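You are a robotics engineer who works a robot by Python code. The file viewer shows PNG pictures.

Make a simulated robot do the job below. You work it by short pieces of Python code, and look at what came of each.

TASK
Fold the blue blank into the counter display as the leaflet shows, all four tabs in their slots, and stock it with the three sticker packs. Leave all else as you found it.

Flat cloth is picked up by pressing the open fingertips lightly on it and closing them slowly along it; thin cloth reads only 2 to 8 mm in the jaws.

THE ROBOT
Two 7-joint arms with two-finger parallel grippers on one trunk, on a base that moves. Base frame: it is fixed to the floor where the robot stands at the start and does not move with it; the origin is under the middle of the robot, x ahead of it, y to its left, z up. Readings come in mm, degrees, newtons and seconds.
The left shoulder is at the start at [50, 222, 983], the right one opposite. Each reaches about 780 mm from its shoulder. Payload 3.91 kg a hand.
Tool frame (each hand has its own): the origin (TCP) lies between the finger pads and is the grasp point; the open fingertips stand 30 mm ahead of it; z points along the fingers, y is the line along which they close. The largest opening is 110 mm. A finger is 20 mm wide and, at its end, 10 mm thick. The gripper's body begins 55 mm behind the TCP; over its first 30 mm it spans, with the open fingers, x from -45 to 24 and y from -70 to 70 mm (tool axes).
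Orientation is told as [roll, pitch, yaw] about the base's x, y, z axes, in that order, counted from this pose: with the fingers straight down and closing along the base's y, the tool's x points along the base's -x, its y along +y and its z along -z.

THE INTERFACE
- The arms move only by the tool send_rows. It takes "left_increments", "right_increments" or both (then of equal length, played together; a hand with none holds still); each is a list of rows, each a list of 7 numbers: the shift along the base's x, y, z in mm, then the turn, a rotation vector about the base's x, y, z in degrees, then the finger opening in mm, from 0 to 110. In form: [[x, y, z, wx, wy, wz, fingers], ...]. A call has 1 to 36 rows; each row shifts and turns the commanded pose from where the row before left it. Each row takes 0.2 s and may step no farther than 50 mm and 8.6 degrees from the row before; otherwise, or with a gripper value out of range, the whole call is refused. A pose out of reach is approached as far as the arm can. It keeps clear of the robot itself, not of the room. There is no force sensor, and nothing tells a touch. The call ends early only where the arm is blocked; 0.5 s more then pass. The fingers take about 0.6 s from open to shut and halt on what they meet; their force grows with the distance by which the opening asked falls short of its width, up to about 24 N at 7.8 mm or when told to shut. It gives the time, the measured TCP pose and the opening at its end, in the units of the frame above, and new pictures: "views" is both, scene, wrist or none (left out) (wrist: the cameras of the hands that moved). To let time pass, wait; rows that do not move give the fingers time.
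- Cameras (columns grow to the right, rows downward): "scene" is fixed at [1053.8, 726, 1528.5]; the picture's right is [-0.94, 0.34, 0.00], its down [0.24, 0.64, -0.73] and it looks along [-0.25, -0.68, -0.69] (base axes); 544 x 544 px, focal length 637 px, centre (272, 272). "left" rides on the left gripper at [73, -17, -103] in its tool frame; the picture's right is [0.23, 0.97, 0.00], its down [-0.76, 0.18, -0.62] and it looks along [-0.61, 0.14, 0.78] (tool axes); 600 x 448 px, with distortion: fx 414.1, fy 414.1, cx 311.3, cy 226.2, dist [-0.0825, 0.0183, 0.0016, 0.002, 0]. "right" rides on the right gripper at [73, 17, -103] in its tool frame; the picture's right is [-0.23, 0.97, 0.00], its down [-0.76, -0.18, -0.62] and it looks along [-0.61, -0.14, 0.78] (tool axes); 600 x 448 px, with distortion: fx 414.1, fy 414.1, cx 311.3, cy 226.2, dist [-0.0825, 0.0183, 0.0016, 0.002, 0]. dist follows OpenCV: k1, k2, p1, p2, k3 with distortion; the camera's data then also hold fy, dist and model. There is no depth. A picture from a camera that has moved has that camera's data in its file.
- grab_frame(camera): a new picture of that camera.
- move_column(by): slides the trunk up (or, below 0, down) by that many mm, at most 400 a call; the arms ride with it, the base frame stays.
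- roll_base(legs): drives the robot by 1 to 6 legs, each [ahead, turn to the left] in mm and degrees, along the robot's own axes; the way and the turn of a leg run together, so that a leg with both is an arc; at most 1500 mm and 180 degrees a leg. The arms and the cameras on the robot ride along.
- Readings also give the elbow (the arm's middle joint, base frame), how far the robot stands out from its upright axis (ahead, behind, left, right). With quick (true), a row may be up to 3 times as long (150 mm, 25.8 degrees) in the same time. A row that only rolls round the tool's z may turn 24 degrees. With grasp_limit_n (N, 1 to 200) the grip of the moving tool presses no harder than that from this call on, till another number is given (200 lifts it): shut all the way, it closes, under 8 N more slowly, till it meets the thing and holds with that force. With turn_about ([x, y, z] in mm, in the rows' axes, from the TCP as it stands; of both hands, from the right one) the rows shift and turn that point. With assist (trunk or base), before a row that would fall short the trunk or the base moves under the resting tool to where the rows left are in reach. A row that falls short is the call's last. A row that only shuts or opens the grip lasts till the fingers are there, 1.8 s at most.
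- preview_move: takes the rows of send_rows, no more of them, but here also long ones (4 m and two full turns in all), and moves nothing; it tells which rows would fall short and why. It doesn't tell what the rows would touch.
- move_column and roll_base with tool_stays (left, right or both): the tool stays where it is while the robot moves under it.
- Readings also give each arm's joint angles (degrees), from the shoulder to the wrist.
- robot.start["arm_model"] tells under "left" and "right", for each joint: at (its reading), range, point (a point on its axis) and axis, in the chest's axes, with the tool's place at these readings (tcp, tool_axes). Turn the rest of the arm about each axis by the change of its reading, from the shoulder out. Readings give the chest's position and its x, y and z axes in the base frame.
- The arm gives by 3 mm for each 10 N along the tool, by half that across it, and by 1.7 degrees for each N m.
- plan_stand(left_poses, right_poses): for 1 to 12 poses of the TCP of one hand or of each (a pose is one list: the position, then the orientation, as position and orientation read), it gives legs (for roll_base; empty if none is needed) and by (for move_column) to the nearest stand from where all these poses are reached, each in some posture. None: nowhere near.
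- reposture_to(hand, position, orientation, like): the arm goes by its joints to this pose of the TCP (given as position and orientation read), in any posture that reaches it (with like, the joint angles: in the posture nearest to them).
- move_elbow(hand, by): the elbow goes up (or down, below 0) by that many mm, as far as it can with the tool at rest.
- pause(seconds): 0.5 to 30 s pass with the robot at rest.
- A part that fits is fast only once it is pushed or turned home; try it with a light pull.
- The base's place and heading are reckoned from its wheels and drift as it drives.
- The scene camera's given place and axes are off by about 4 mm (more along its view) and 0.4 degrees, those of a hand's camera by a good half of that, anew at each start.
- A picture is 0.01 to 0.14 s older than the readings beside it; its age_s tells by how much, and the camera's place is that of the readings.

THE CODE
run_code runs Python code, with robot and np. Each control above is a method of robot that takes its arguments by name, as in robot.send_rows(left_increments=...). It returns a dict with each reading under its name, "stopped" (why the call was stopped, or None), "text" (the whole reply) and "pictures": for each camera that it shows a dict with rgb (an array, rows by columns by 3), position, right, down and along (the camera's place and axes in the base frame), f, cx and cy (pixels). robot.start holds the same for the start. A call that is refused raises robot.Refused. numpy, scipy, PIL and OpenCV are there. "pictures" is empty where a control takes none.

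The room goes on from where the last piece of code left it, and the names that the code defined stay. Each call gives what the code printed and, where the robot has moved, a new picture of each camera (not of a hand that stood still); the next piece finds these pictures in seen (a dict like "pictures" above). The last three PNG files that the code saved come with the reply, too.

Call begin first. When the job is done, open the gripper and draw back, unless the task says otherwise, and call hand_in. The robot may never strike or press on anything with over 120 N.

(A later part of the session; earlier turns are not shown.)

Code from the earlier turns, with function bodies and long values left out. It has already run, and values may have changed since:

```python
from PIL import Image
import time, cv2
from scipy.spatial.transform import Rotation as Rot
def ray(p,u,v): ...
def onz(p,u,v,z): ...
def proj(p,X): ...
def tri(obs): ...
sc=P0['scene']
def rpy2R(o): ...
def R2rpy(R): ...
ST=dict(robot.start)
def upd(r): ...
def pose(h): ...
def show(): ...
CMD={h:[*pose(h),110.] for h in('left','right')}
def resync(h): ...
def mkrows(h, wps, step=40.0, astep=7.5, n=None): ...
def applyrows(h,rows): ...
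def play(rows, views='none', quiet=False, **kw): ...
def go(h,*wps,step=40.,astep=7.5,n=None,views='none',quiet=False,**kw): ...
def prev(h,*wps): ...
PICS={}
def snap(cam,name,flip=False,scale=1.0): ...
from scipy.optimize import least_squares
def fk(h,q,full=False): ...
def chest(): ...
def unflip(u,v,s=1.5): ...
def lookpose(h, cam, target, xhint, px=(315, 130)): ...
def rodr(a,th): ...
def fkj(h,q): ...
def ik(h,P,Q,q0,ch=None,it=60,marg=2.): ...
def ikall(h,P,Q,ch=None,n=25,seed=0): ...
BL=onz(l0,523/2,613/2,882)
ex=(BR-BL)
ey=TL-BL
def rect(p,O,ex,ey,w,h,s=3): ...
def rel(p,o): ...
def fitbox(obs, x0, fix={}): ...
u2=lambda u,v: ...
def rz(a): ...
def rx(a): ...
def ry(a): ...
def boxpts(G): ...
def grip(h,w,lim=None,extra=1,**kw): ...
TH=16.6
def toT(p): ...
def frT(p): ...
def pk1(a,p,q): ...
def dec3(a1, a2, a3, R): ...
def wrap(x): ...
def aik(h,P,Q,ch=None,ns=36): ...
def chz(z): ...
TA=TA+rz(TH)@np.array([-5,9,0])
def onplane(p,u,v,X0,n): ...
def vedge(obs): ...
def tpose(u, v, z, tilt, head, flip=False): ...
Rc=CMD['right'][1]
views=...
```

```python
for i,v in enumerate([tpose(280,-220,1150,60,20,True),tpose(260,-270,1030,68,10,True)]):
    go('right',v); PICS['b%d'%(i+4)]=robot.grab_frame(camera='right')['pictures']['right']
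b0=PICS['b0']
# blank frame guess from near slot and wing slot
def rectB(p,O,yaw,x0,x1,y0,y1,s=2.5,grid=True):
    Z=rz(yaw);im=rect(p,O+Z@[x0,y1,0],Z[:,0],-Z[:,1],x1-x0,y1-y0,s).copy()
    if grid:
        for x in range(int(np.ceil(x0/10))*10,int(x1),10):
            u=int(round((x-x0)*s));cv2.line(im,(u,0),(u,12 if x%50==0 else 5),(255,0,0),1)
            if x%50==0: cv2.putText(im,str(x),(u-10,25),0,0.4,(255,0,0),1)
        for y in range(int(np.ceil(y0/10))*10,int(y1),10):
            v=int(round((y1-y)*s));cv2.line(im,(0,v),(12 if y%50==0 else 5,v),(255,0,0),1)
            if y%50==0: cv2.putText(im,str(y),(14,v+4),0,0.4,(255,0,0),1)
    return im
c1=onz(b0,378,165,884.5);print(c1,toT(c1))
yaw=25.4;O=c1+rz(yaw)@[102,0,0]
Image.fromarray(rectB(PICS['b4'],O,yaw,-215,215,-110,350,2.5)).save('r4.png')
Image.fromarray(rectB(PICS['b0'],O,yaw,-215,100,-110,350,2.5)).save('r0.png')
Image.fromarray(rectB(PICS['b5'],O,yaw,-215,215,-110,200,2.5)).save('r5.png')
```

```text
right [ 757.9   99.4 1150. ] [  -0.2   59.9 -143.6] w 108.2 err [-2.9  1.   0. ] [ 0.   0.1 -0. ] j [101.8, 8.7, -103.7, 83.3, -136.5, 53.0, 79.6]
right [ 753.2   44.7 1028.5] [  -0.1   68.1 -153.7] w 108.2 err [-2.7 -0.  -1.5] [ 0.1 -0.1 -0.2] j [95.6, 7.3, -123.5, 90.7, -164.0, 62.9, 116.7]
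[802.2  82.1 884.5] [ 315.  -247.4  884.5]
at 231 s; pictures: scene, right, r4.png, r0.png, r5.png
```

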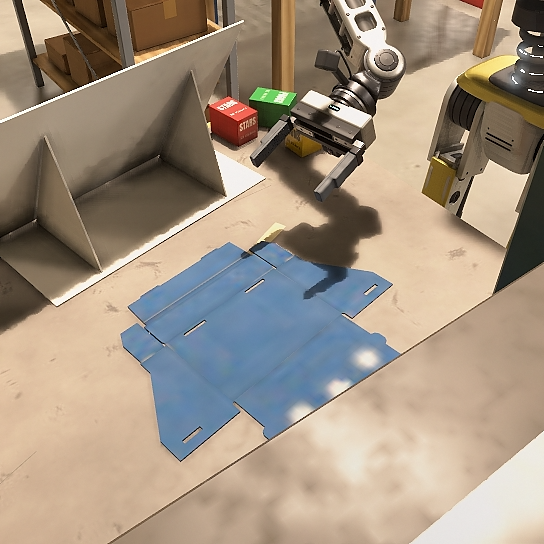

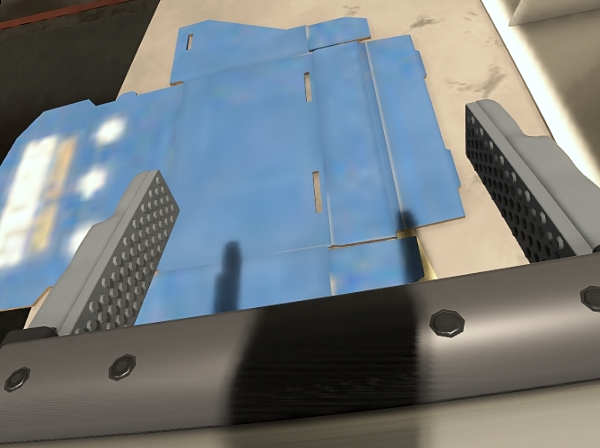

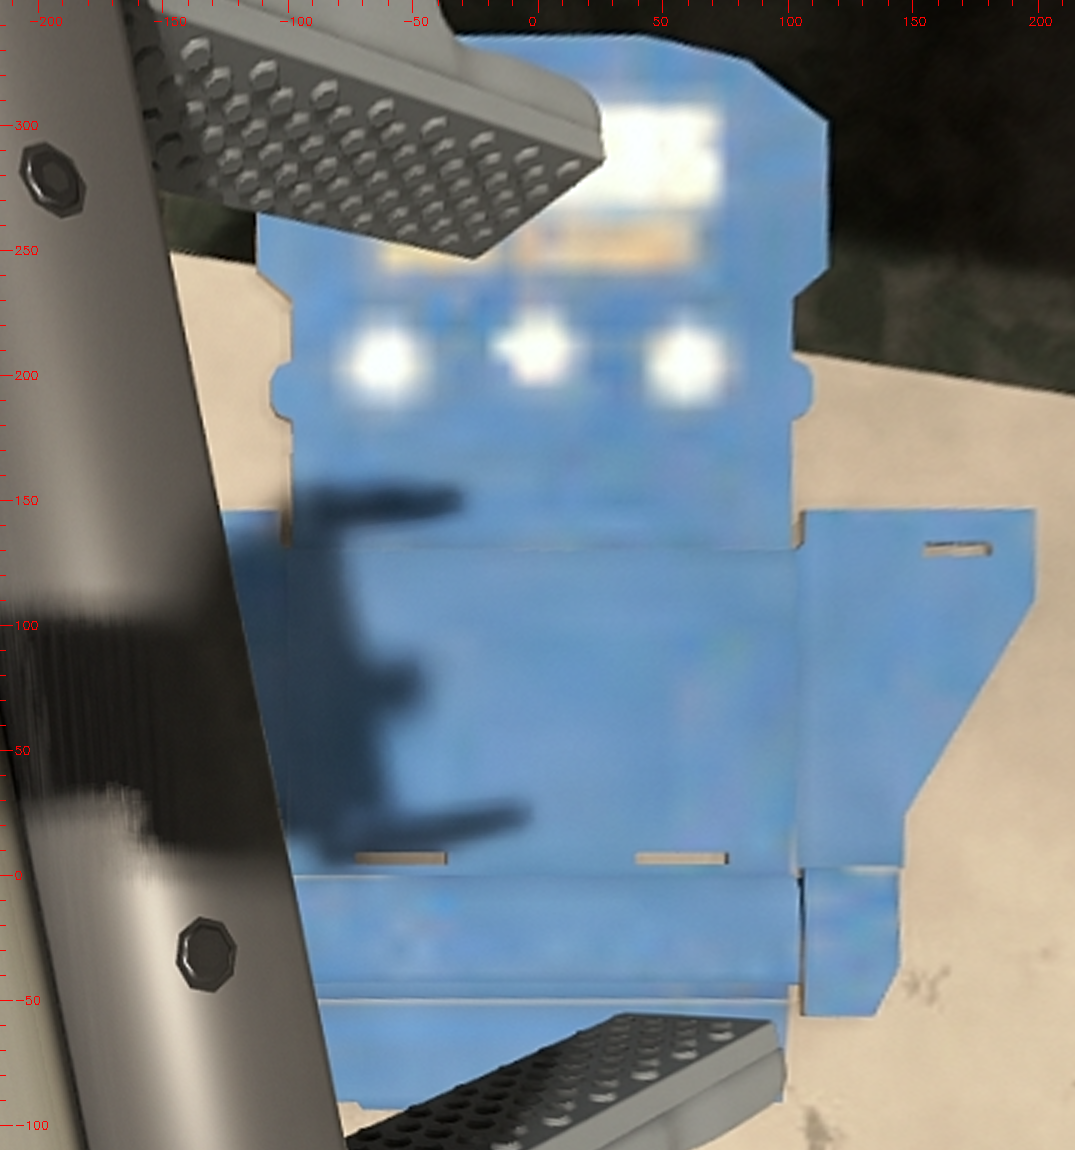

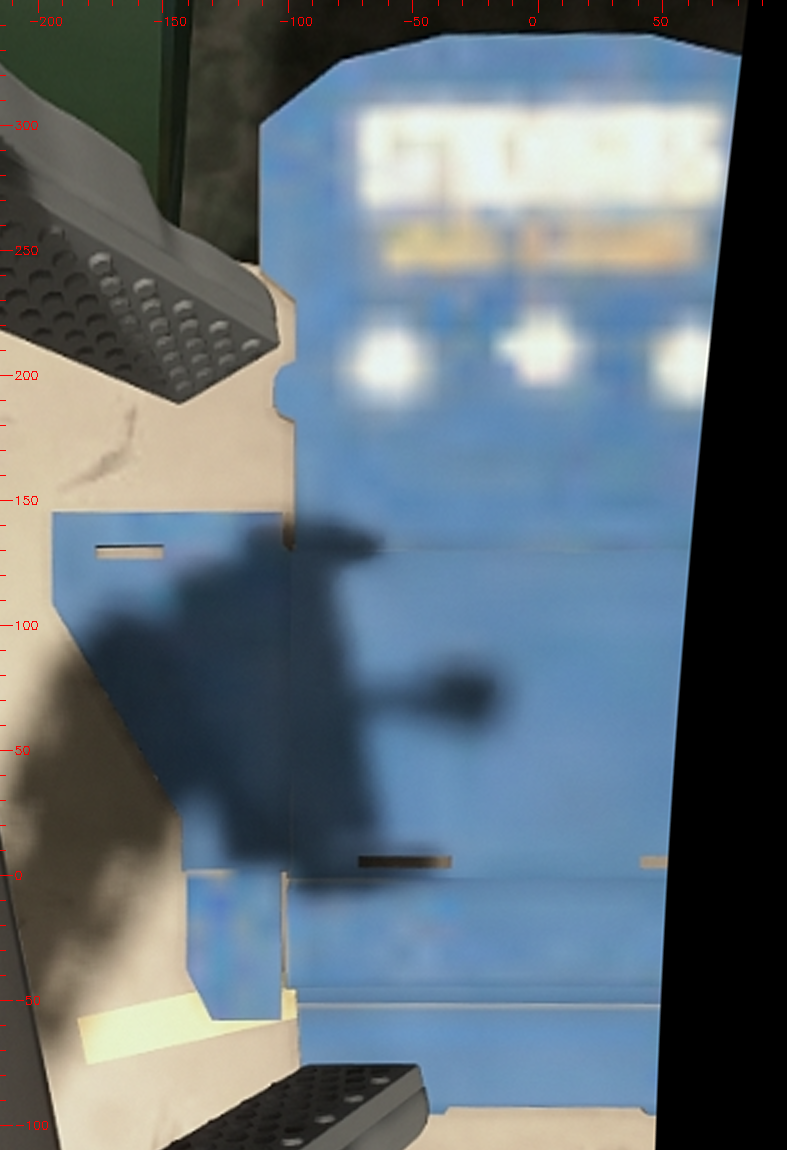

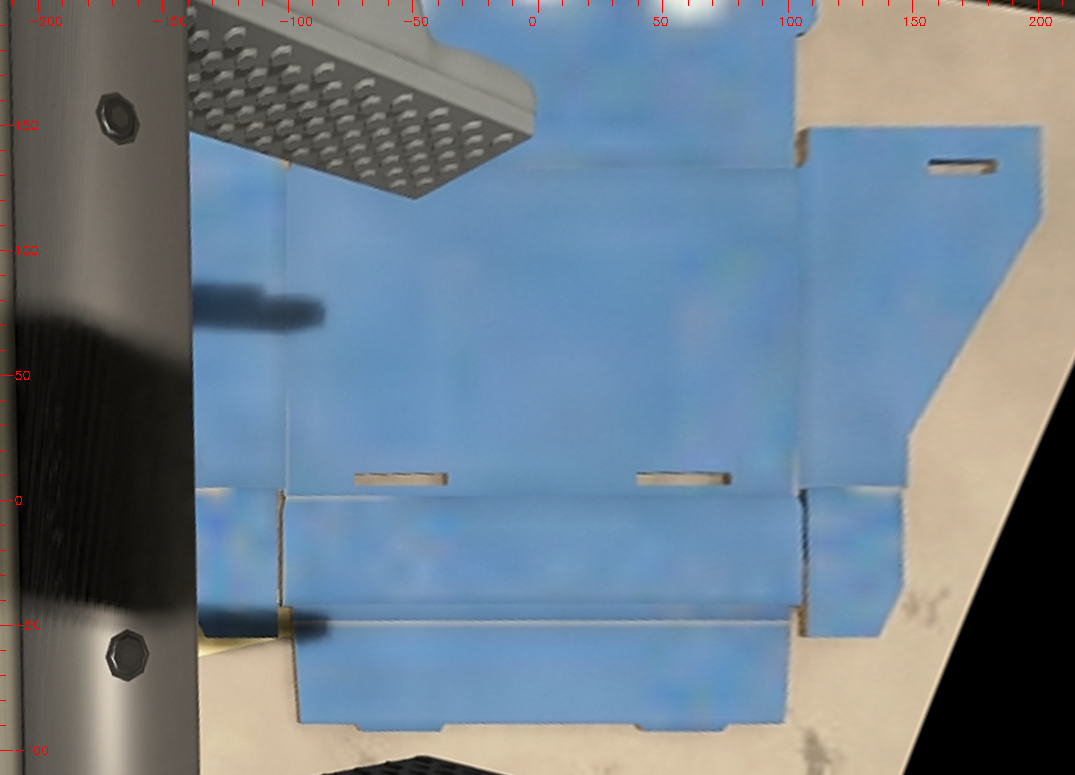

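```python
ZT=883.
half=[(0,-91.5),(38,-91.5),(39,-94.5),(72,-94.5),(73,-91.5),(97,-91.5),(99,-50),(102,-44),(104.5,-44),(104.5,-56),(133,-56),(143,-36),(143,3),(145,3),(145,24),(196.5,109),(196.5,146),(104.5,146),(104.5,131),(99.5,131),(99.5,182),(105,184),(107.5,189),(107.5,198),(105,203),(99.5,205),(99.5,230),(114,242),(114,301),(82,326),(42,337),(0,337)]
OUT=np.array(half+[(-x,y) for x,y in half[::-1]],float)
def dens(P,s=5):
    o=[]
    for a,b in zip(P,np.roll(P,-1,0)):
        n=max(1,int(np.linalg.norm(b-a)/s));o+=[a+(b-a)*i/n for i in range(n)]
    return np.array(o)
OD=dens(OUT)
b5=PICS['b5']
print('stand edge',toT(onz(b0,578,0,884)),toT(onz(b0,573,130,884)),toT(onz(seen['right'],483,0,884)))
POST=dens(np.array([(138,45),(220,45),(220,115),(138,115)],float));STAND=dens(np.array([(187,-437),(602,-364),(635,-550),(222,-625)],float))
PACKS=dens(np.array([(15,-448),(105,-448),(180,-540),(180,-640),(15,-640)],float))
from scipy.spatial import cKDTree
def clear(C,yaw):
    W=(OD-[0,120])@rz(yaw)[:2,:2].T+C;t=cKDTree(W)
    return [round(float(t.query(o)[0].min())) for o in(POST,STAND,PACKS)]
O0=toT(O+rz(yaw)@[2,0,0]);C0=O0[:2]+rz(8.8)[:2,:2]@[0,120];print(C0,clear(C0,8.8))
for C,yw in[((395,-145),8.8),((385,-150),20),((375,-155),30),((365,-160),45),((340,-175),60),((300,-190),75),((250,-200),90),((150,-205),90),((55,-205),90)]: print(C,yw,clear(np.array(C),yw))
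```

```text
stand edge [ 487.  -396.8  884. ] [ 371.  -407.6  884. ] [ 565.4 -373.7  884. ]
[ 399.5 -112.9] [39, 67, 236]
(395, -145) 8.8 [45, 36, 212]
(385, -150) 20 [34, 23, 219]
(375, -155) 30 [34, 13, 213]
(365, -160) 45 [30, 13, 191]
(340, -175) 60 [36, 17, 163]
(300, -190) 75 [78, 28, 140]
(250, -200) 90 [49, 27, 125]
(150, -205) 90 [54, 44, 50]
(55, -205) 90 [83, 84, 47]
at 231 s; pictures: none, as the robot has not moved
```

```python
go('right',tpose(200,-300,1100,45,10,True),tpose(30,-470,1150,20,10,True))
def bpt(C,yw,X,Y): return np.array(C)+rz(yw)[:2,:2]@[X,Y-120]
def presspose(pt,tilt,head,dz=0.,flip=True):
    # lowest fingertip edge centre at pt (table u,v), dz above the card
    _,R=tpose(0,0,0,tilt,head,flip)
    low=R@np.array([(-10 if flip else 10),0,30.])
    return frT([pt[0],pt[1],ZT+1.5+dz])-low,R
for C,yw in[(C0,8.8),((395,-140),8.8),((375,-147),30),((360,-155),48)]:
    pt=bpt(C,yw,-100,85)
    P,R=presspose(pt,35,yw-8.8-20)
    print(pt,[(z,[(s[0].round(),s[1],toT(s[2]).round()) for s in aik('left',P,R,chz(z)) if s[0][5]<0][:1]) for z in(1233,1130)])
```

```text
right [ 592.2 -210.6 1149.7] [   0.    20.1 -153.3] w 108.2 err [-0.5  2.  -0.3] [ 0.  -0.1  0.1] j [133.0, 56.0, -113.1, 136.1, -82.8, 75.4, 68.2]
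[ 306.  -162.8] [(1233, [(array([  82.,   27., -109.,   70.,   67.,  -36., -141.]), 31, array([ -10.,   45., 1186.]))]), (1130, [(array([  97.,   29., -113.,   78.,   79.,  -42., -143.]), 29, array([ -13.,   59., 1154.]))])]
[ 301.5 -189.9] [(1233, [(array([  82.,   23., -110.,   70.,   65.,  -37., -136.]), 36, array([  -3.,   30., 1188.]))]), (1130, [(array([  97.,   26., -113.,   79.,   77.,  -43., -138.]), 34, array([  -6.,   43., 1157.]))])]
[ 305.9 -227.3] [(1233, [(array([  66.,   13.,  -82.,   64.,   37.,  -62., -119.]), 36, array([  -9.,  -23., 1116.]))]), (1130, [(array([  79.,   17.,  -84.,   73.,   49.,  -71., -119.]), 40, array([   7.,   -5., 1076.]))])]
[ 319.1 -252.7] [(1233, [(array([  71.,   -1.,  -89.,   45.,   40.,  -67., -102.]), 22, array([   3.,  -99., 1136.]))]), (1130, [(array([  79.,    3.,  -83.,   57.,   44.,  -79., -105.]), 26, array([  16.,  -76., 1077.]))])]
at 234 s; pictures: scene, right
```

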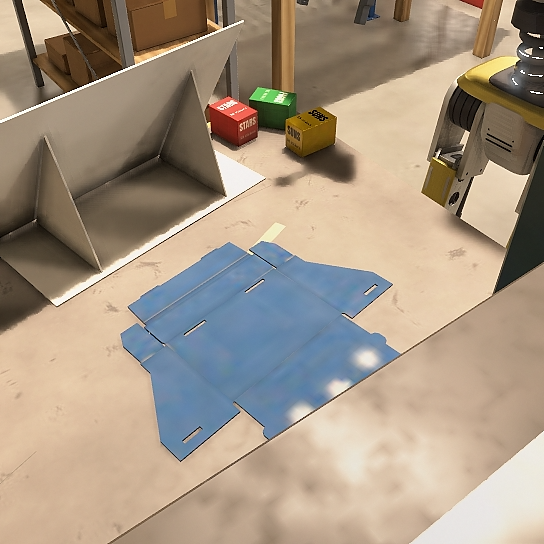

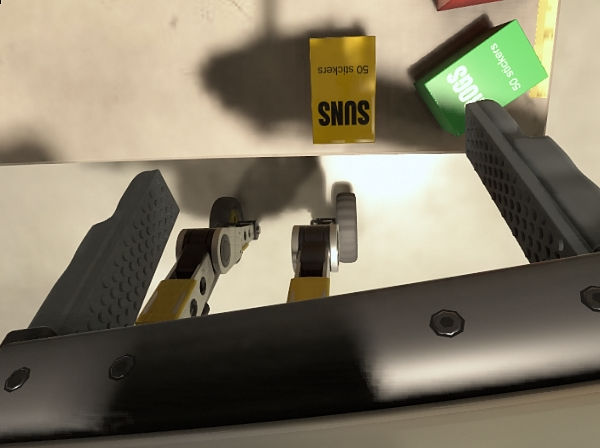

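```python
Rc=CMD['left'][1]
go('left',(frT([40,-150,1120]),Rc@rz(90)),(frT([100,-170,1080]),Rc@rz(170),80))
pt0=bpt(C0,8.8,-92,75)
P,R=presspose(pt0,32,-12,40);go('left',(P,R))
def touch(h,P,R,dzs):
    for dz in dzs:
        go(h,(P+[0,0,dz],R),quiet=True);p,Q=pose(h);print(dz,'z',round(p[2]-P[2],1),'err',p-CMD[h][0],Rot.from_matrix(Q@R.T).as_rotvec(degrees=True),'chest',ST['chest position'])
P,R=presspose(pt0,32,-12,0)
touch('left',P,R,[12,6,4,2,0,-2,-4])
```

```text
left [ 573.7   93.6 1080.9] [   1.5    9.8 -152.1] w 79.9 err [-0.3 -1.3  0.9] [ 0.2  0.2 -0.1] j [101.8, 37.9, -97.2, 112.2, 89.0, -84.0, -95.7]
left [773.4 153.2 956.4] [  -0.1   31.8 -175.5] w 79.9 err [-0.1 -1.2  1.2] [ 0.1  0.2 -0. ] j [83.5, 23.3, -102.2, 68.1, 67.8, -48.8, -136.8]
12 z 12.1 err [ 0.2 -0.   0.1] [-0.   0.2 -0. ] chest [204.2, -148.5, 1231.9]
6 z 8.2 err [ 0.5 -0.4  2.2] [ 0.1  0.1 -0. ] chest [204.3, -148.6, 1231.6]
4 z 6.3 err [-0.2 -1.6  2.3] [-0.   0.2 -0. ] chest [204.2, -148.6, 1231.6]
2 z 3.5 err [ 0.3 -0.9  1.5] [-0.   0.2 -0. ] chest [204.2, -148.5, 1231.6]
0 z 1.7 err [-1.4  0.5  1.7] [-0.   0.2 -0. ] chest [204.2, -148.5, 1231.6]
-2 z -2.5 err [-1.  -0.  -0.5] [0.1 0.2 0.1] chest [204.2, -148.6, 1231.6]
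-4 z -1.5 err [-0.3 -1.3  2.5] [-0.   0.1 -0. ] chest [204.0, -148.6, 1231.7]
at 245 s; pictures: scene, left
```

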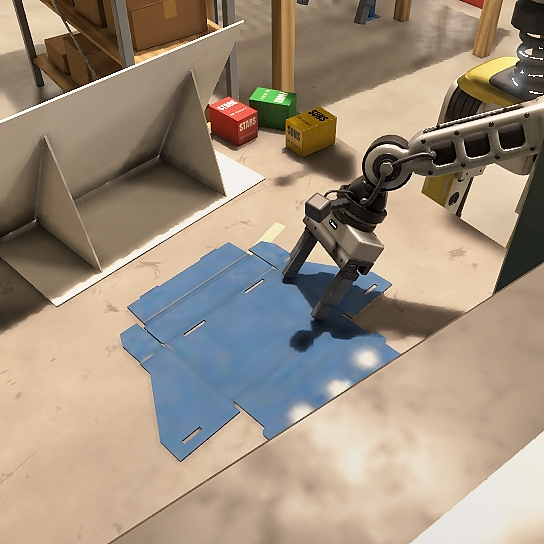

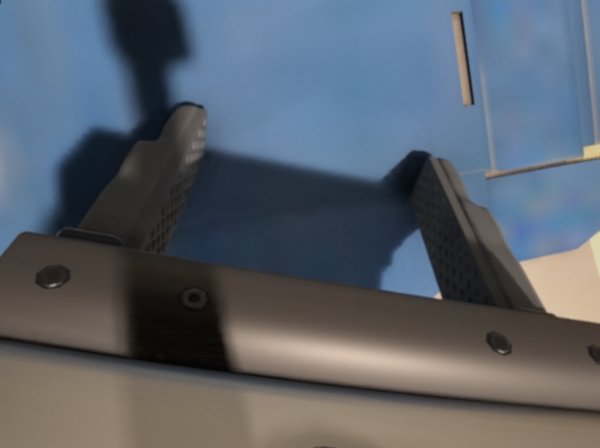

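```python
def gray(p): return cv2.cvtColor(p['rgb'],cv2.COLOR_RGB2GRAY).astype(np.float32)
def shift(a,b,box,m=25):
    x0,y0,x1,y1=box;A=gray(a)[y0:y1,x0:x1];X0,Y0=max(0,x0-m),max(0,y0-m)
    r=cv2.matchTemplate(gray(b)[Y0:y1+m,X0:x1+m],A,cv2.TM_CCOEFF_NORMED);_,mx,_,(i,j)=cv2.minMaxLoc(r)
    f=lambda l,c,rr:0.5*(l-rr)/(l-2*c+rr)
    di=f(*r[j,i-1:i+2]) if 0<i<r.shape[1]-1 else 0;dj=f(*r[j-1:j+2,i]) if 0<j<r.shape[0]-1 else 0
    return np.array([X0+i+di-x0,Y0+j+dj-y0]),round(mx,2)
def grab(c): return robot.grab_frame(camera=c)['pictures'][c]
ref=grab('left');X=onz(ref,490,175,884.5)
p2=dict(ref);p2['position']=ref['position']+[0,0,1];print('px per mm up',proj(p2,X)-proj(ref,X))
for dz in(-6,-8,-4,-2,0,2,4):
    go('left',(P+[0,0,dz],R),quiet=True);p,Q=pose('left');b=grab('left')
    print(dz,round(p[2]-P[2],1),shift(ref,b,(470,155,530,195)),shift(ref,b,(445,70,490,120)))
```

```text
px per mm up [[-1.3 -0. ]]
-6 -1.6 (array([ 0., -0.], dtype=float32), 0.99) (array([-0. ,  0.1], dtype=float32), 1.0)
-8 -1.7 (array([-0.1, -0.1], dtype=float32), 0.99) (array([-0.1,  0.4], dtype=float32), 0.99)
-4 -1.5 (array([ 0.1, -0. ], dtype=float32), 0.99) (array([ 0. , -0.1], dtype=float32), 1.0)
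-2 -0.8 (array([ 2.2, -0.9], dtype=float32), 0.99) (array([2.7, 0.4], dtype=float32), 0.97)
0 2.2 (array([-3.3,  0.8], dtype=float32), 0.98) (array([-2.7,  0.6], dtype=float32), 0.98)
2 3.4 (array([-5.9,  0.7], dtype=float32), 0.96) (array([-5. ,  2.5], dtype=float32), 0.99)
4 5.3 (array([-6.3,  1.7], dtype=float32), 0.96) (array([-5.3,  6.3], dtype=float32), 0.97)
at 248 s; pictures: scene, left
```

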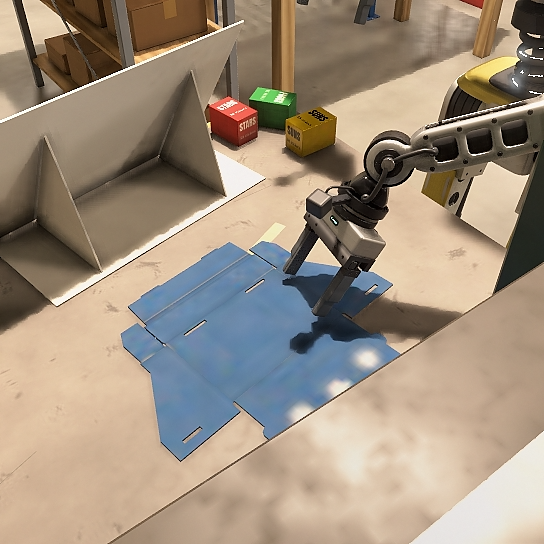

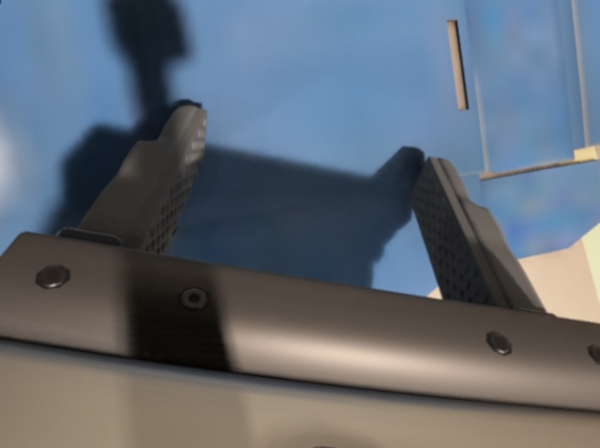

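```python
def slidewp(C,yw,yw0,head0,X,Y,tilt,dz): return presspose(bpt(C,yw,X,Y),tilt,head0+yw-yw0,dz)
go('left',slidewp(C0,8.8,8.8,-12,-92,75,32,-4),step=3)
ref=grab('left')
go('left',slidewp((395,-140),8.8,8.8,-12,-92,75,32,-4),step=5)
b=grab('left');print(shift(ref,b,(470,155,530,195)),shift(ref,b,(445,70,490,120)))
```

```text
left [772.5 153.2 915.1] [  -0.1   31.8 -175.4] w 80.0 err [-1.  -1.2  3.9] [0.1 0.2 0.1] j [79.5, 21.4, -104.3, 63.9, 65.8, -43.9, -135.9]
left [776.  129.8 913.7] [   0.    31.8 -175.3] w 79.5 err [-1.   2.6  2.5] [-0.   0.2  0.1] j [79.3, 18.4, -104.1, 63.9, 63.8, -45.4, -132.4]
(array([-21.2, -10.1], dtype=float32), 0.78) (array([-25. ,  -8.8]), 0.96)
at 250 s; pictures: scene, left
```

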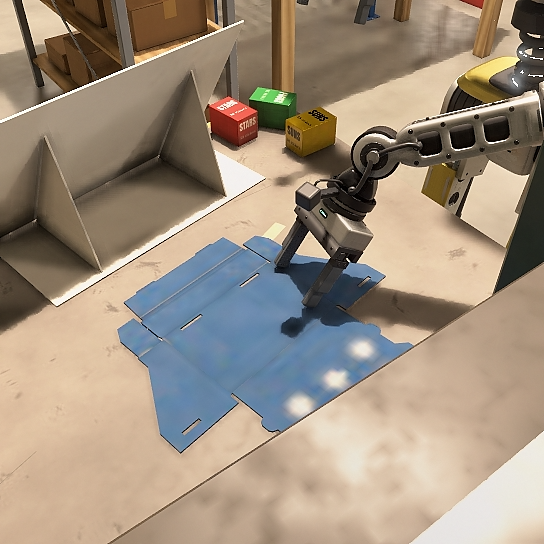

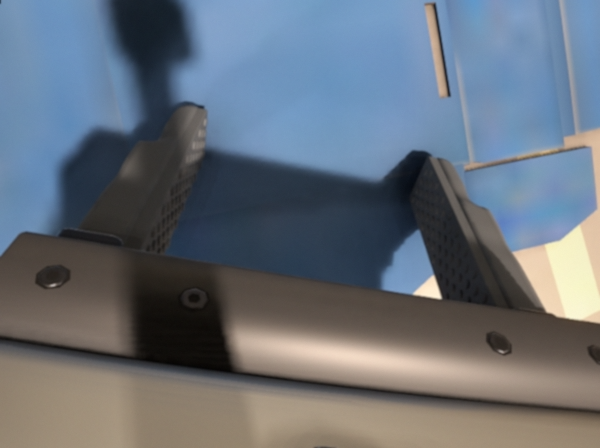

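```python
from scipy.ndimage import map_coordinates, distance_transform_edt as edt
def bluesdf(p,up=3):
    im=cv2.resize(p['rgb'],None,fx=up,fy=up,interpolation=cv2.INTER_CUBIC).astype(np.float32)
    m=(im[...,2]-im[...,0])/(im.sum(2)+30)>0.02
    return (edt(~m)-edt(m))/up,up
def sdfat(S,uv):
    s,up=S;return map_coordinates(s,[(uv[:,1]+0.5)*up-0.5,(uv[:,0]+0.5)*up-0.5],order=1,mode='nearest')
def flatpts(C,yw,P=OD,z=883.): 
    W=(P-[0,120])@rz(yw)[:2,:2].T+C
    return np.c_[W,np.full(len(W),z)]@rz(TH).T+TA
def fitflat(pics,C,yw):
    Ss=[bluesdf(p) for p in pics];x=np.array([*C,yw],float)
    f=lambda x:np.concatenate([sdfat(S,proj(p,flatpts(x[:2],x[2]))) for p,S in zip(pics,Ss)])
    for sc_ in(6,2,0.7): x=least_squares(f,x,loss='cauchy',f_scale=sc_,diff_step=None,x_scale=[1,1,0.3]).x
    r=f(x);return x[:2],x[2],float(np.mean(np.abs(r)<1))
print('wrist',fitflat([PICS['b%d'%i] for i in range(6)],C0,8.8))
Cw,yww,_=fitflat([PICS['b%d'%i] for i in range(6)],C0,8.8)
Cs,yws,q=fitflat([sc],C0,8.8);print('scene',Cs,yws,q)
def mkscene(Cs,yws,Cw,yww):
    Z=rz(yww-yws);a=frT([*Cs,883]);b=frT([*Cw,883])
    return dict(position=b+Z@(sc['position']-a),right=Z@sc['right'],down=Z@sc['down'],along=Z@sc['along'])
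SCC=mkscene(Cs,yws,Cw,yww)
def scene():
    p=dict(grab('scene'));p.update(SCC);return p
print(fitflat([scene()],(395,-135),8.8))
```

```text
wrist (array([ 399.7, -111.2]), np.float64(8.813092881704428), 0.21278825995807127)
scene [ 407.3 -121.3] 8.808939479834326 0.5660377358490566
(array([ 395.8, -125. ]), np.float64(10.331282134383596), 0.559748427672956)
at 250 s; pictures: none, as the robot has not moved
```

```python
def drag(h,Cn,yn,Ct,yt,step=6,z=None):
    P,R,_=CMD[h];Pm,Rm=pose(h);a=frT([*Cn,0]);n=max(1,int(np.ceil(abs(yt-yn)/2.0)));wps=[]
    for i in range(1,n+1):
        f=i/n;Z=rz((yt-yn)*f);b=frT([*(np.array(Cn)*(1-f)+np.array(Ct)*f),0])
        q=b+Z@(np.array([Pm[0],Pm[1],0])-a);q[2]=P[2] if z is None else z
        wps.append((q,Z@R))
    go(h,*wps,step=step)
    C,y,q=fitflat([scene()],Ct,yt);print('  blank',C,round(y,1),'q',round(q,2),'clear',clear(C,y));return C,y
C,yw=np.array([395.8,-125]),10.3
C,yw=drag('left',C,yw,(390,-138),14)
C,yw=drag('left',C,yw,(378,-146),28)
```

```text
left [779.2 111.  912.3] [   0.    32.1 -171.9] w 79.7 err [-1.1 -0.4  1.1] [ 0.  -0.1 -0.2] j [79.2, 15.6, -104.1, 63.2, 60.8, -47.8, -125.8]
  blank [ 393.7 -131.6] 12.0 q 0.58 clear [34, 48, 225]
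left [797.7  78.7 912.9] [   0.1   32.2 -155.9] w 79.6 err [-1.9 -0.1  1.7] [ 0.  -0.2 -0.2] j [77.7, 3.1, -103.0, 50.4, 57.3, -56.5, -110.4]
  blank [ 391.1 -142.4] 19.0 q 0.62 clear [33, 31, 227]
at 254 s; pictures: scene, left
```

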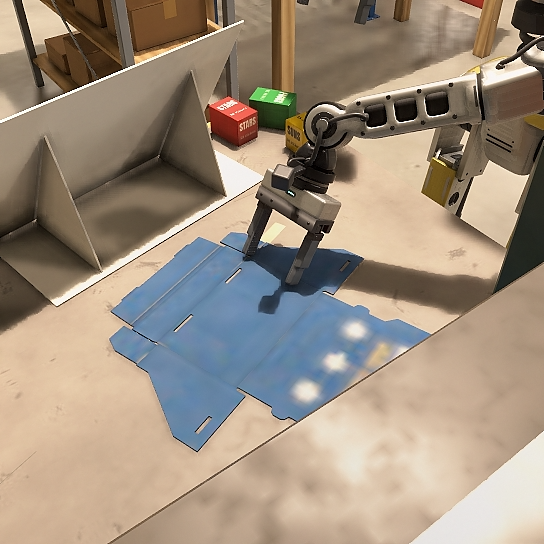

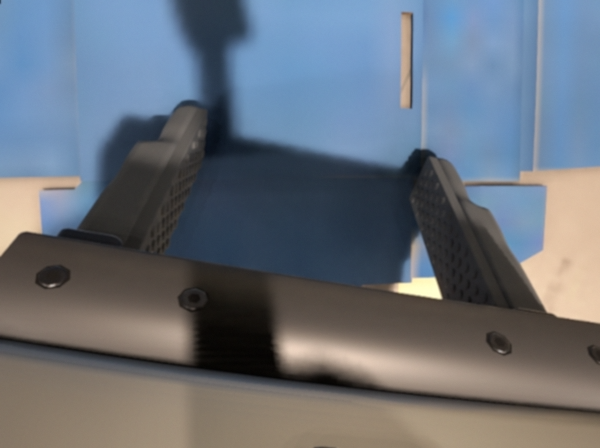

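```python
from matplotlib.path import Path as MPath
def stroke(h,C,yw,Ct,yt,off=(-80,0),head0=-28,tilt=32,gain=1.9,dz=-4.5,w=80):
    C=np.array(C,float);Ct=np.array(Ct,float)
    p,R=pose(h)
    if p[2]<930: go(h,(CMD[h][0]+[0,0,18],None),quiet=True)
    pt0=C+off;n=max(2,int(abs(yt-yw)*gain/3));wps=[]
    for i in range(n+1):
        f=i/n;Cf=C+(Ct-C)*f;yf=yw+(yt-yw)*f
        if i==0: pt=pt0.copy();hd=head0
        else:
            dth=(yt-yw)/n;Cp=C+(Ct-C)*(i-1)/n
            pt=pt+gain*((Cf+rz(dth)[:2,:2]@(pt-Cp))-pt);hd+=gain*dth
        for s in(-1,1):
            fp=pt+s*(w/2+5)*rz(hd)[:2,1];bl=rz(-yf)[:2,:2]@(fp-Cf)+[0,120]
            if not MPath(OUT).contains_point(bl) or cKDTree(OD).query(bl)[0]<10 or fp[1]>-15 or fp[0]<15: print('finger near edge',i,s,bl,fp)
        wps.append(presspose(pt,tilt,hd,dz))
    go(h,(wps[0][0]+[0,0,18],wps[0][1],w),quiet=True)
    go(h,(wps[0][0]+[0,0,5],None),quiet=True);go(h,wps[0],step=3,quiet=True)
    go(h,*wps[1:],step=8)
    C2,y,q=fitflat([scene()],Ct,yt);print('  blank',C2,round(y,1),'q',round(q,2),'clear',clear(C2,y));return C2,y
C,yw=stroke('left',C,yw,(372,-150),36,off=(-85,10))
```

```text
Traceback (most recent call last):
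  File "code60", line 2, in <module>
    from matplotlib.path import Path as MPath
ModuleNotFoundError: No module named 'matplotlib'
at 254 s; pictures: none, as the robot has not moved
```

```python
def inpoly(bl): return cv2.pointPolygonTest(OUT.astype(np.float32),(float(bl[0]),float(bl[1])),True)
def stroke(h,C,yw,Ct,yt,off=(-80,0),head0=-28,tilt=32,gain=1.9,dz=-4.5,w=80):
    C=np.array(C,float);Ct=np.array(Ct,float)
    p,R=pose(h)
    pt0=C+off;n=max(4,int(abs(yt-yw)*gain/3));wps=[]
    for i in range(n+1):
        f=i/n;Cf=C+(Ct-C)*f;yf=yw+(yt-yw)*f
        if i==0: pt=pt0.copy();hd=head0
        else:
            dth=(yt-yw)/n;Cp=C+(Ct-C)*(i-1)/n
            pt=pt+gain*((Cf+rz(dth)[:2,:2]@(pt-Cp))-pt);hd+=gain*dth
        for s in(-1,1):
            fp=pt+s*(w/2+5)*rz(hd)[:2,1];bl=rz(-yf)[:2,:2]@(fp-Cf)+[0,120]
            if inpoly(bl)<8 or fp[1]>-15 or fp[0]<15: print('finger near edge',i,s,bl,fp);return C,yw
        wps.append(presspose(pt,tilt,hd,dz))
    if p[2]<930: go(h,(CMD[h][0]+[0,0,18],None),quiet=True)
    go(h,(wps[0][0]+[0,0,18],wps[0][1],w),quiet=True)
    go(h,(wps[0][0]+[0,0,5],None),quiet=True);go(h,wps[0],step=3,quiet=True)
    go(h,*wps[1:],step=8)
    C2,y,q=fitflat([scene()],Ct,yt);print('  blank',C2,round(y,1),'q',round(q,2),'clear',clear(C2,y));return C2,y
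C,yw=stroke('left',C,yw,(372,-150),36,off=(-65,10))
```

```text
left [759.4 131.1 913.8] [   0.    32.6 -158.9] w 79.7 err [-1.  -0.7  3.1] [ 0.2 -0.6  0.2] j [88.0, 14.4, -120.8, 68.8, 63.0, -47.0, -101.5]
  blank [ 379.6 -162.9] 27.8 q 0.63 clear [41, 6, 212]
at 259 s; pictures: scene, left
```

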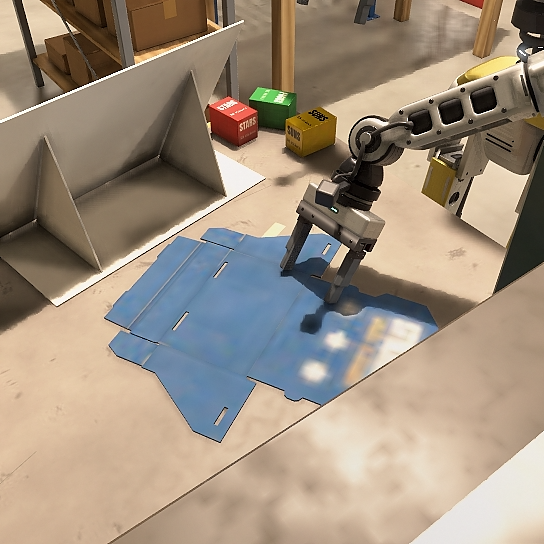

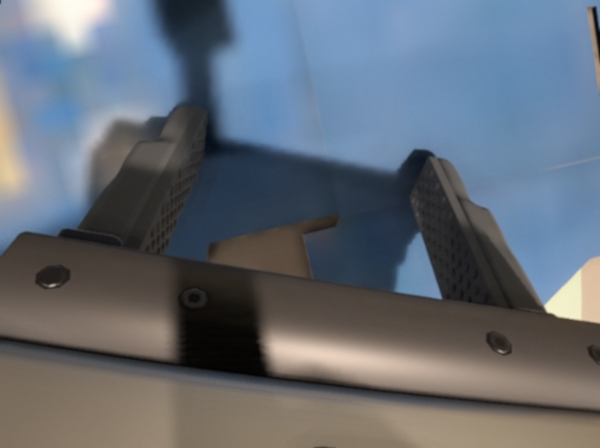

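```python
for y_ in(28,35,45,55):
    row=[]
    for u in(360,320,280,240,200,150,100,50):
        best=max(((min(clear(np.array([u,v]),y_)),v) for v in range(-230,-130,5)))
        row.append((u,best[1],best[0]))
    print(y_,row)
```

```text
28 [(360, -150, 21), (320, -165, 14), (280, -175, 8), (240, -185, 8), (200, -185, 10), (150, -195, 19), (100, -185, 28), (50, -155, 58)]
35 [(360, -150, 20), (320, -165, 12), (280, -175, 7), (240, -180, 9), (200, -185, 13), (150, -190, 17), (100, -180, 46), (50, -155, 64)]
45 [(360, -150, 20), (320, -165, 12), (280, -175, 13), (240, -180, 15), (200, -185, 17), (150, -175, 33), (100, -165, 53), (50, -170, 58)]
55 [(360, -160, 24), (320, -170, 22), (280, -175, 23), (240, -180, 26), (200, -180, 32), (150, -175, 46), (100, -180, 49), (50, -185, 54)]
at 259 s; pictures: none, as the robot has not moved
```

```python
def tstroke(h,C,yw,off,d,head=-5,tilt=32,dz=-4.5,w=80,dhead=0,step=8):
    C=np.array(C,float);pt=C+off;d=np.array(d,float)
    for s in(-1,1):
        for f in(0,0.55):
            fp=pt+s*(w/2+5)*rz(head)[:2,1]+d*f;bl=rz(-yw)[:2,:2]@(fp-C)+[0,120]
            if inpoly(bl)<8 or (fp+d*(1-f))[1]>-12 or (fp+d*(1-f))[0]<12: print('finger near edge',s,bl,fp);return C,yw
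    a=presspose(pt,tilt,head,dz)
    if pose(h)[0][2]<930: go(h,(CMD[h][0]+[0,0,18],None),quiet=True)
    go(h,(a[0]+[0,0,18],a[1],w),quiet=True);go(h,(a[0]+[0,0,5],None),quiet=True);go(h,a,step=3,quiet=True)
    p0=pose(h)[0]
    go(h,*[presspose(pt+d*f,tilt,head+dhead*f,dz) for f in(0.25,0.5,0.75,1)],step=step)
    C2,y,q=fitflat([scene()],C+d*0.6,yw);print('  hand moved',toT(pose(h)[0])-toT(p0),'blank',C2,round(y,1),'moved',C2-C,'q',round(q,2),'clear',clear(C2,y));return C2,y
C,yw=tstroke('left',C,yw,(-45,50),(-20,22),dz=-6,w=50)
```

```text
left [749.4 227.9 913.8] [   0.    32.7 -167.9] w 49.7 err [-0.5 -2.5  4.6] [ 0.1 -0.7  0.5] j [87.7, 27.5, -120.2, 67.7, 71.3, -35.6, -127.3]
  hand moved [-21.2  20.5  -0.2] blank [ 362.2 -146.4] 26.9 moved [-17.5  16.5] q 0.55 clear [18, 25, 217]
at 263 s; pictures: scene, left
```

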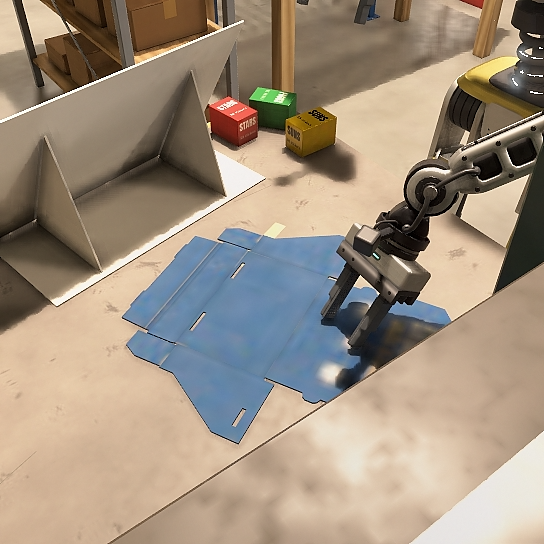

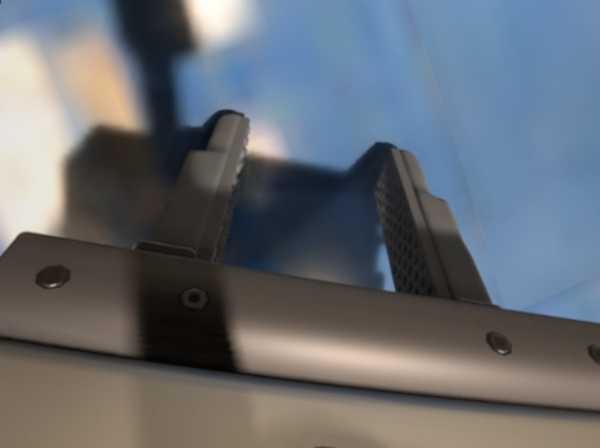

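```python
C,yw=tstroke('left',C,yw,(-25,-5),(-8,-14),head=-30,dhead=35,tilt=35,dz=-6,w=110)
```

```text
!! None ['left hand out of reach, approached as far as the arm can: row 1 (row 1: joint 7 at its end (1 is at the shoulder); short by 14.0 mm and 1.0 degrees)']
!! None ['left hand out of reach, approached as far as the arm can: row 5 (row 5: joint 7 at its end (1 is at the shoulder); short by 4.0 mm and 1.0 degrees)']
left [783.4 162.  913.1] [   0.    35.6 -158.6] w 109.7 err [-0.6  0.6  4.3] [ 0.2 -0.6 -0.2] j [86.0, 14.0, -120.4, 60.5, 63.3, -42.8, -106.6]
  hand moved [ -7.4 -18.   -9.5] blank [ 363.9 -153.5] 32.9 moved [ 1.7 -7.1] q 0.58 clear [28, 16, 205]
at 269 s; pictures: scene, left
```

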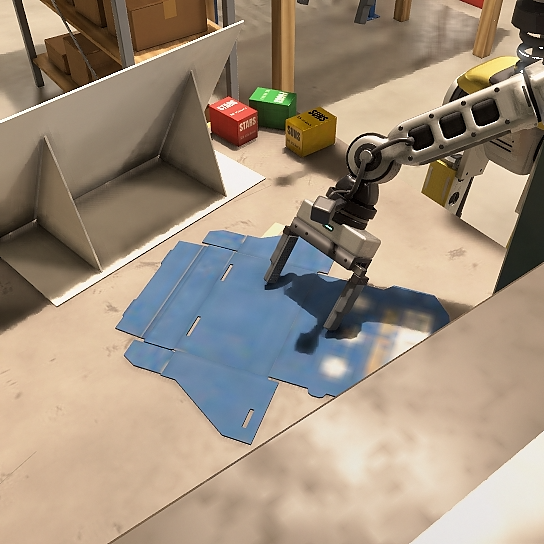

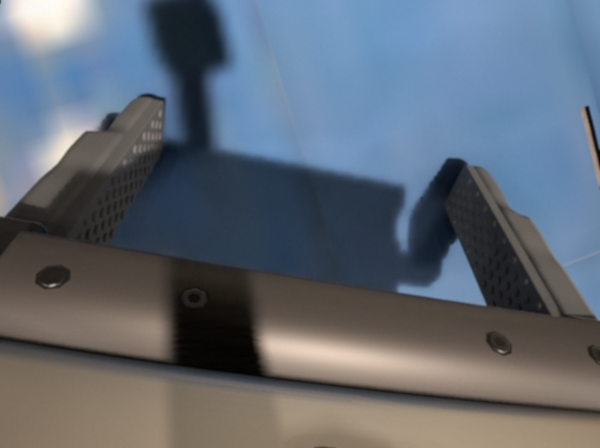

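```python
def boff(yw,X,Y): return rz(yw)[:2,:2]@[X,Y-120]
C,yw=tstroke('left',C,yw,boff(yw,-35,235),(-32,-10),head=0,dhead=15,tilt=28,dz=-4,w=30)
C,yw=tstroke('left',C,yw,boff(yw,-145,105),(-12,-16),head=-10,dhead=20,tilt=20,dz=-4,w=30)
```

```text
left [680.1 213.7 914.4] [  -0.3   28.5 -148.3] w 30.6 err [0.3 1.1 2.7] [ 0.5 -0.3  0.2] j [92.8, 31.1, -124.5, 86.5, 60.6, -51.2, -92.1]
  hand moved [-31.  -11.4   0.9] blank [ 342.7 -152.6] 39.1 moved [-21.2   1. ] q 0.66 clear [14, 21, 187]
left [724.1  33.9 915.1] [  -0.4   20.3 -153. ] w 29.9 err [-0.6  0.4  3. ] [ 0.5 -0.1  0.5] j [89.0, 3.8, -118.8, 67.8, 77.9, -58.7, -97.6]
  hand moved [-12.1 -16.8  -0.1] blank [ 336.6 -159.3] 40.4 moved [-6.1 -6.7] q 0.68 clear [14, 16, 177]
at 279 s; pictures: scene, left
```

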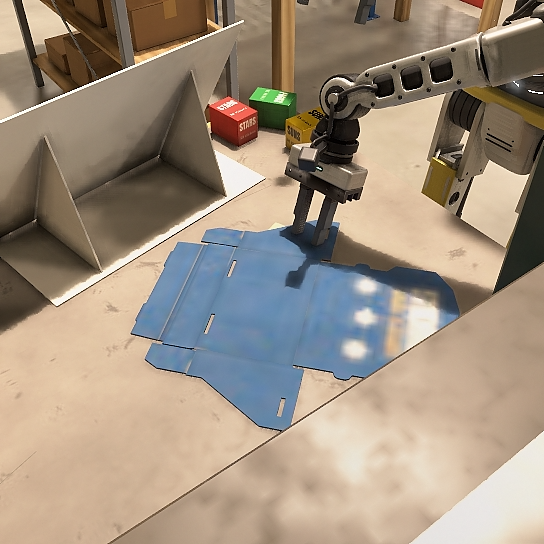

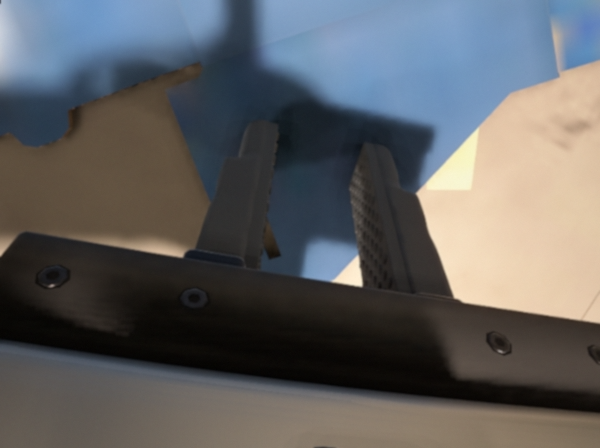

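```python
C,yw=tstroke('left',C,yw,boff(yw,-15,240),(-28,-24),head=0,dhead=15,tilt=25,dz=-4,w=30)
if min(clear(C,yw))>8: C,yw=tstroke('left',C,yw,boff(yw,-5,250),(-30,-28),head=0,dhead=15,tilt=22,dz=-4,w=30)
```

```text
left [664.1 193.6 915.1] [  -0.2   25.5 -148.3] w 30.4 err [-1.8  0.9  3.2] [ 0.4 -0.3  0.2] j [93.1, 31.1, -123.7, 89.8, 62.7, -53.5, -91.5]
  hand moved [-28.9 -27.4   0.2] blank [ 319.7 -172.5] 47.0 moved [-16.9 -13.2] q 0.69 clear [18, 10, 153]
left [642.8 174.  914.4] [  -0.4   22.7 -148.5] w 30.3 err [-1.4  1.9  2.3] [ 0.7 -0.4  0.1] j [93.3, 31.6, -122.9, 94.4, 64.0, -56.2, -89.8]
  hand moved [-30.3 -27.7  -0.4] blank [ 302.9 -184.6] 55.0 moved [-16.8 -12.1] q 0.75 clear [32, 10, 133]
at 289 s; pictures: scene, left
```

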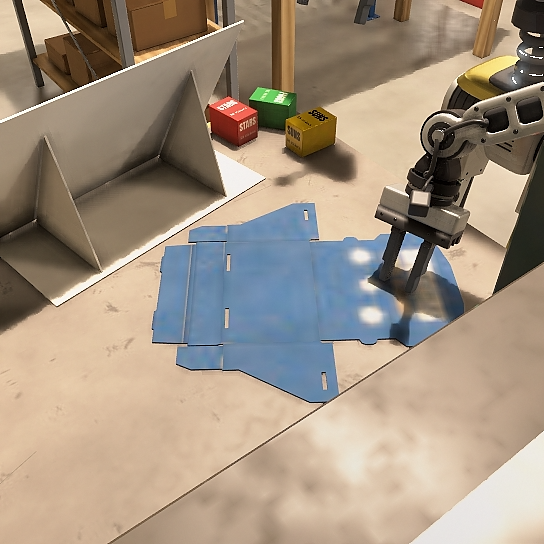

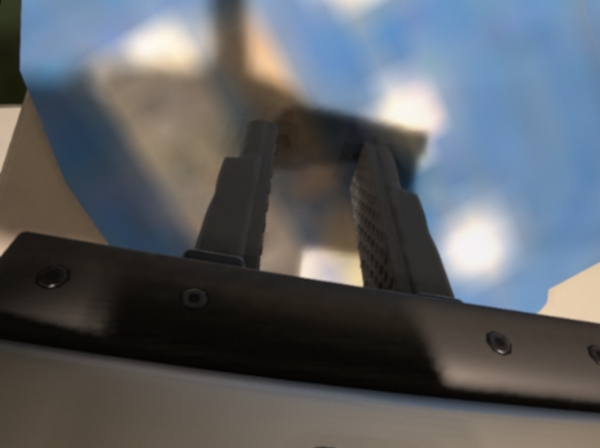

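```python
def BF(C,yw,z=882.2):
    # blank frame (origin: middle of the front crease, card mid-plane)
    Rb=rz(TH+yw);return frT([C[0],C[1],z])-Rb@[0,120,0],Rb
def backgrasp(B,th,r=175,X=0,al=0,flip=1):
    O,Rb=B;Rp=Rb@rx(th)   # panel frame: x along hinge, y outward, z inner normal
    z=Rp@rz(al)@[0,-1,0];y=Rp[:,2]*flip;x=np.cross(y,z)
    return O+Rb@[0,130.5,0]+Rp@[X,r,0],np.stack([x,y,z],1)
def chT(u,v,z,hd=0): return frT([u,v,z]),rz(TH+hd)
def chain(h,poses,ch,sgn=None,ns=24,maxjump=45):
    # best bottleneck margin along a continuous joint path
    prevs=None
    for P,R in poses:
        s=[a for a in aik(h,P,R,ch,ns) if (sgn is None or a[0][5]*sgn>0) and a[0][0]>20 and a[0][2]<0]
        if not s: return -1,None
        if prevs is None: prevs=[(a[1],[a]) for a in s]
        else:
            new=[]
            for a in s:
                c=[(min(m,a[1]),p) for m,p in prevs if np.abs(p[-1][0]-a[0]).max()<maxjump]
                if c: m,p=max(c,key=lambda t:t[0]);new.append((m,p+[a]))
            if not new: return -1,None
            prevs=new
    return max(prevs,key=lambda t:t[0])
import itertools
t0=time.time();res=[]
for yw_,al,flip,ur in itertools.product((55,70,85),(-50,-25,0,25),(1,-1),(-321,-420)):
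    B=BF((75,-185),yw_)
    m,p=chain('left',[backgrasp(B,th,175,-al*1.0,al,flip) for th in(0,20,40,60,80,100,120)],chT(ur,-301,1233),ns=18)
    res.append((m,yw_,al,flip,ur,None if p is None else (p[0][0].round(),p[-1][0].round())))
for r in sorted(res,key=lambda r:-r[0])[:14]: print(r)
print(time.time()-t0)
```

```text
(-1, 55, -50, 1, -321, None)
(-1, 55, -50, 1, -420, None)
(-1, 55, -50, -1, -321, None)
(-1, 55, -50, -1, -420, None)
(-1, 55, -25, 1, -321, None)
(-1, 55, -25, 1, -420, None)
(-1, 55, -25, -1, -321, None)
(-1, 55, -25, -1, -420, None)
(-1, 55, 0, 1, -321, None)
(-1, 55, 0, 1, -420, None)
(-1, 55, 0, -1, -321, None)
(-1, 55, 0, -1, -420, None)
(-1, 55, 25, 1, -321, None)
(-1, 55, 25, 1, -420, None)
2.9856107234954834
at 289 s; pictures: none, as the robot has not moved
```

```python
for yw_,al,flip in itertools.product((55,75),(-45,0,45),(1,-1)):
    B=BF((75,-185),yw_);row=[]
    for th in(0,20,40,60,80,100,120):
        s=[a for a in aik('left',*backgrasp(B,th,175,-al,al,flip),chT(-400,-301,1200),24)]
        s2=[a for a in s if a[0][0]>20 and a[0][2]<0]
        row.append((s[0][1] if s else -1,s2[0][1] if s2 else -1))
    print(yw_,al,flip,row)
B=BF((75,-185),55)
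for th in (0,20,40): print(toT(backgrasp(B,th)[0]),[(a[0].round(),a[1],toT(a[2]).round()) for a in aik('left',*backgrasp(B,th,175,0,0,1),chT(-400,-301,1200),24)[:3]])
```

```text
55 -45 1 [(44, 44), (45, 45), (40, 40), (45, 45), (35, 35), (14, 14), (-1, -1)]
55 -45 -1 [(44, 44), (38, 11), (36, 25), (45, 45), (35, 35), (14, 14), (-1, -1)]
55 0 1 [(31, 31), (8, -1), (-1, -1), (10, 10), (35, 35), (26, 26), (-1, -1)]
55 0 -1 [(31, 31), (8, -1), (-1, -1), (10, 10), (35, 35), (26, 26), (-1, -1)]
55 45 1 [(25, 10), (4, 4), (-1, -1), (7, 7), (21, 21), (18, 18), (3, 3)]
55 45 -1 [(25, 10), (4, 4), (-1, -1), (7, 7), (21, 21), (18, 18), (3, 3)]
75 -45 1 [(39, 22), (21, 2), (16, -1), (26, 26), (47, 47), (32, 32), (-1, -1)]
75 -45 -1 [(39, 22), (21, 2), (16, -1), (26, 26), (47, 47), (32, 32), (-1, -1)]
75 0 1 [(23, 23), (-1, -1), (-1, -1), (6, 6), (33, 33), (26, 26), (-1, -1)]
75 0 -1 [(23, 23), (-1, -1), (-1, -1), (5, 5), (33, 33), (26, 26), (-1, -1)]
75 45 1 [(31, -1), (19, -1), (10, 5), (16, 16), (19, 19), (9, 9), (-1, -1)]
75 45 -1 [(31, -1), (19, -1), (10, 5), (16, 16), (19, 19), (9, 9), (-1, -1)]
[-77.  -78.6 882.2] [(array([ -28.,   62.,  -30.,  113., -133.,  -35.,   78.]), 31, array([-405.,  179., 1060.])), (array([ -28.,   62.,  -30.,  113.,   47.,   35., -102.]), 31, array([-405.,  179., 1060.])), (array([  -7.,   71.,  -58.,  113., -117.,  -46.,   67.]), 31, array([-353.,  197., 1085.]))]
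[-68.3 -84.7 942.1] [(array([-46.,  76.,  -3., 136., -55., -15.,  15.]), 8, array([-390.,  209., 1134.])), (array([ 19.,  88., -73., 136., -68., -27.,  34.]), 8, array([-336.,  218., 1176.])), (array([  19.,   88.,  -73.,  136.,  112.,   27., -146.]), 8, array([-336.,  218., 1176.]))]
[ -43.4 -102.1  994.7] []
at 289 s; pictures: none, as the robot has not moved
```

```python
def armclear(el,P,R):
    W=P-R[:,2]*190;pts=np.array([toT(el+(W-el)*f) for f in np.linspace(0,1,6)]+[toT(W+(P-W)*f) for f in(0.3,0.6)])
    def box(p,lo,hi): return np.linalg.norm(np.maximum(np.maximum(np.array(lo)-p,p-np.array(hi)),0),axis=1).min()
    post=min(box(pts,(138,45,0),(220,115,3000)),box(pts,(118,110,1040),(1200,2000,1150)))
    st=cKDTree(STAND3).query(pts)[0].min()
    return round(float(post)),round(float(st))
STAND3=np.array([toT(BL+ex*a+ey*b)-[5,-9,0]*np.array([0,0,0]) for a in np.linspace(0,1,20) for b in np.linspace(0,1,15)])+[-5,0,0]
res=[]
for yw_,al,ur,vr in itertools.product((60,75),(-25,0),(-321,-400,-470),(-301,-400,-480)):
  for flip in(1,-1):
    B=BF((70,-185),yw_);ps=[backgrasp(B,th,175,-al*1.0,al,flip) for th in(0,15,30,45,60,75,90,105)]
    m,p=chain('left',ps,chT(ur,vr,1200),ns=18)
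    if p: res.append((m,yw_,al,flip,ur,vr,min(armclear(a[2],*q)[0] for a,q in zip(p,ps)),p[0][0].round(),p[-1][0].round()))
for r in sorted(res,key=lambda r:-r[0])[:16]: print(r)
```

```text
at 289 s; pictures: none, as the robot has not moved
```

```python
B=BF((70,-185),60)
for ur,vr in((-400,-420),):
  for th in(0,15,30,45,60,75,90,105):
    s=[a for a in aik('left',*backgrasp(B,th,175,20,-20,1),chT(ur,vr,1200),24) if a[0][2]<0]
    print(th,[(a[0].round().astype(int).tolist(),a[1]) for a in s[:5]])
```

```text
0 [([32, 82, -98, 90, 40, 68, -77], 47), ([-22, 77, -34, 90, 26, 62, -67], 44), ([-35, 67, -11, 90, 10, 59, -55], 31), ([32, 82, -98, 90, -140, -68, 103], 24), ([-22, 77, -34, 90, -154, -62, 113], 10)]
15 [([-13, 98, -47, 107, 39, 50, -66], 37), ([-13, 98, -47, 107, -141, -50, 114], 23), ([-44, 108, -26, 107, -126, -59, 103], 22), ([-44, 108, -26, 107, 54, 59, -77], 22), ([80, 98, -130, 107, 21, 44, -52], 17)]
30 [([88, 106, -118, 117, -25, 34, 4], 27), ([37, 104, -77, 117, 2, 31, -20], 27), ([-2, 110, -48, 117, 29, 35, -43], 27), ([-22, 119, -37, 117, -130, -43, 121], 27), ([-22, 119, -37, 117, 50, 43, -59], 27)]
45 [([58, 100, -76, 120, 130, -39, -134], 24), ([58, 100, -76, 120, -50, 39, 46], 24), ([12, 108, -39, 120, -28, 31, 28], 24), ([-6, 118, -30, 120, 3, 28, 1], 24), ([-18, 129, -28, 120, 32, 32, -24], 18)]
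60 [([14, 74, -7, 115, 102, -76, -99], 29), ([14, 74, -7, 115, -78, 76, 81], 29), ([49, 86, -50, 115, 111, -64, -103], 29), ([49, 86, -50, 115, -69, 63, 77], 29), ([-19, 125, -7, 115, -20, 36, 41], 22)]
75 [([95, 70, -91, 102, 112, -78, -92], 37), ([95, 70, -91, 102, -68, 78, 88], 37), ([65, 67, -54, 102, 102, -89, -89], 26), ([65, 67, -54, 102, -78, 89, 91], 26), ([124, 66, -128, 102, 123, -67, -98], 19)]
90 [([111, 50, -115, 83, 124, -84, -93], 31), ([111, 50, -115, 83, -56, 84, 87], 31), ([95, 52, -91, 83, 113, -93, -88], 22), ([95, 52, -91, 83, -67, 93, 92], 22), ([80, 50, -68, 83, 102, -102, -85], 13)]
105 [([107, 29, -123, 56, 134, -97, -97], 18), ([107, 29, -123, 56, -46, 97, 83], 18), ([100, 32, -106, 56, 121, -103, -93], 12), ([100, 32, -106, 56, -59, 103, 87], 12), ([113, 24, -139, 56, 146, -92, -103], 8)]
at 289 s; pictures: none, as the robot has not moved
```

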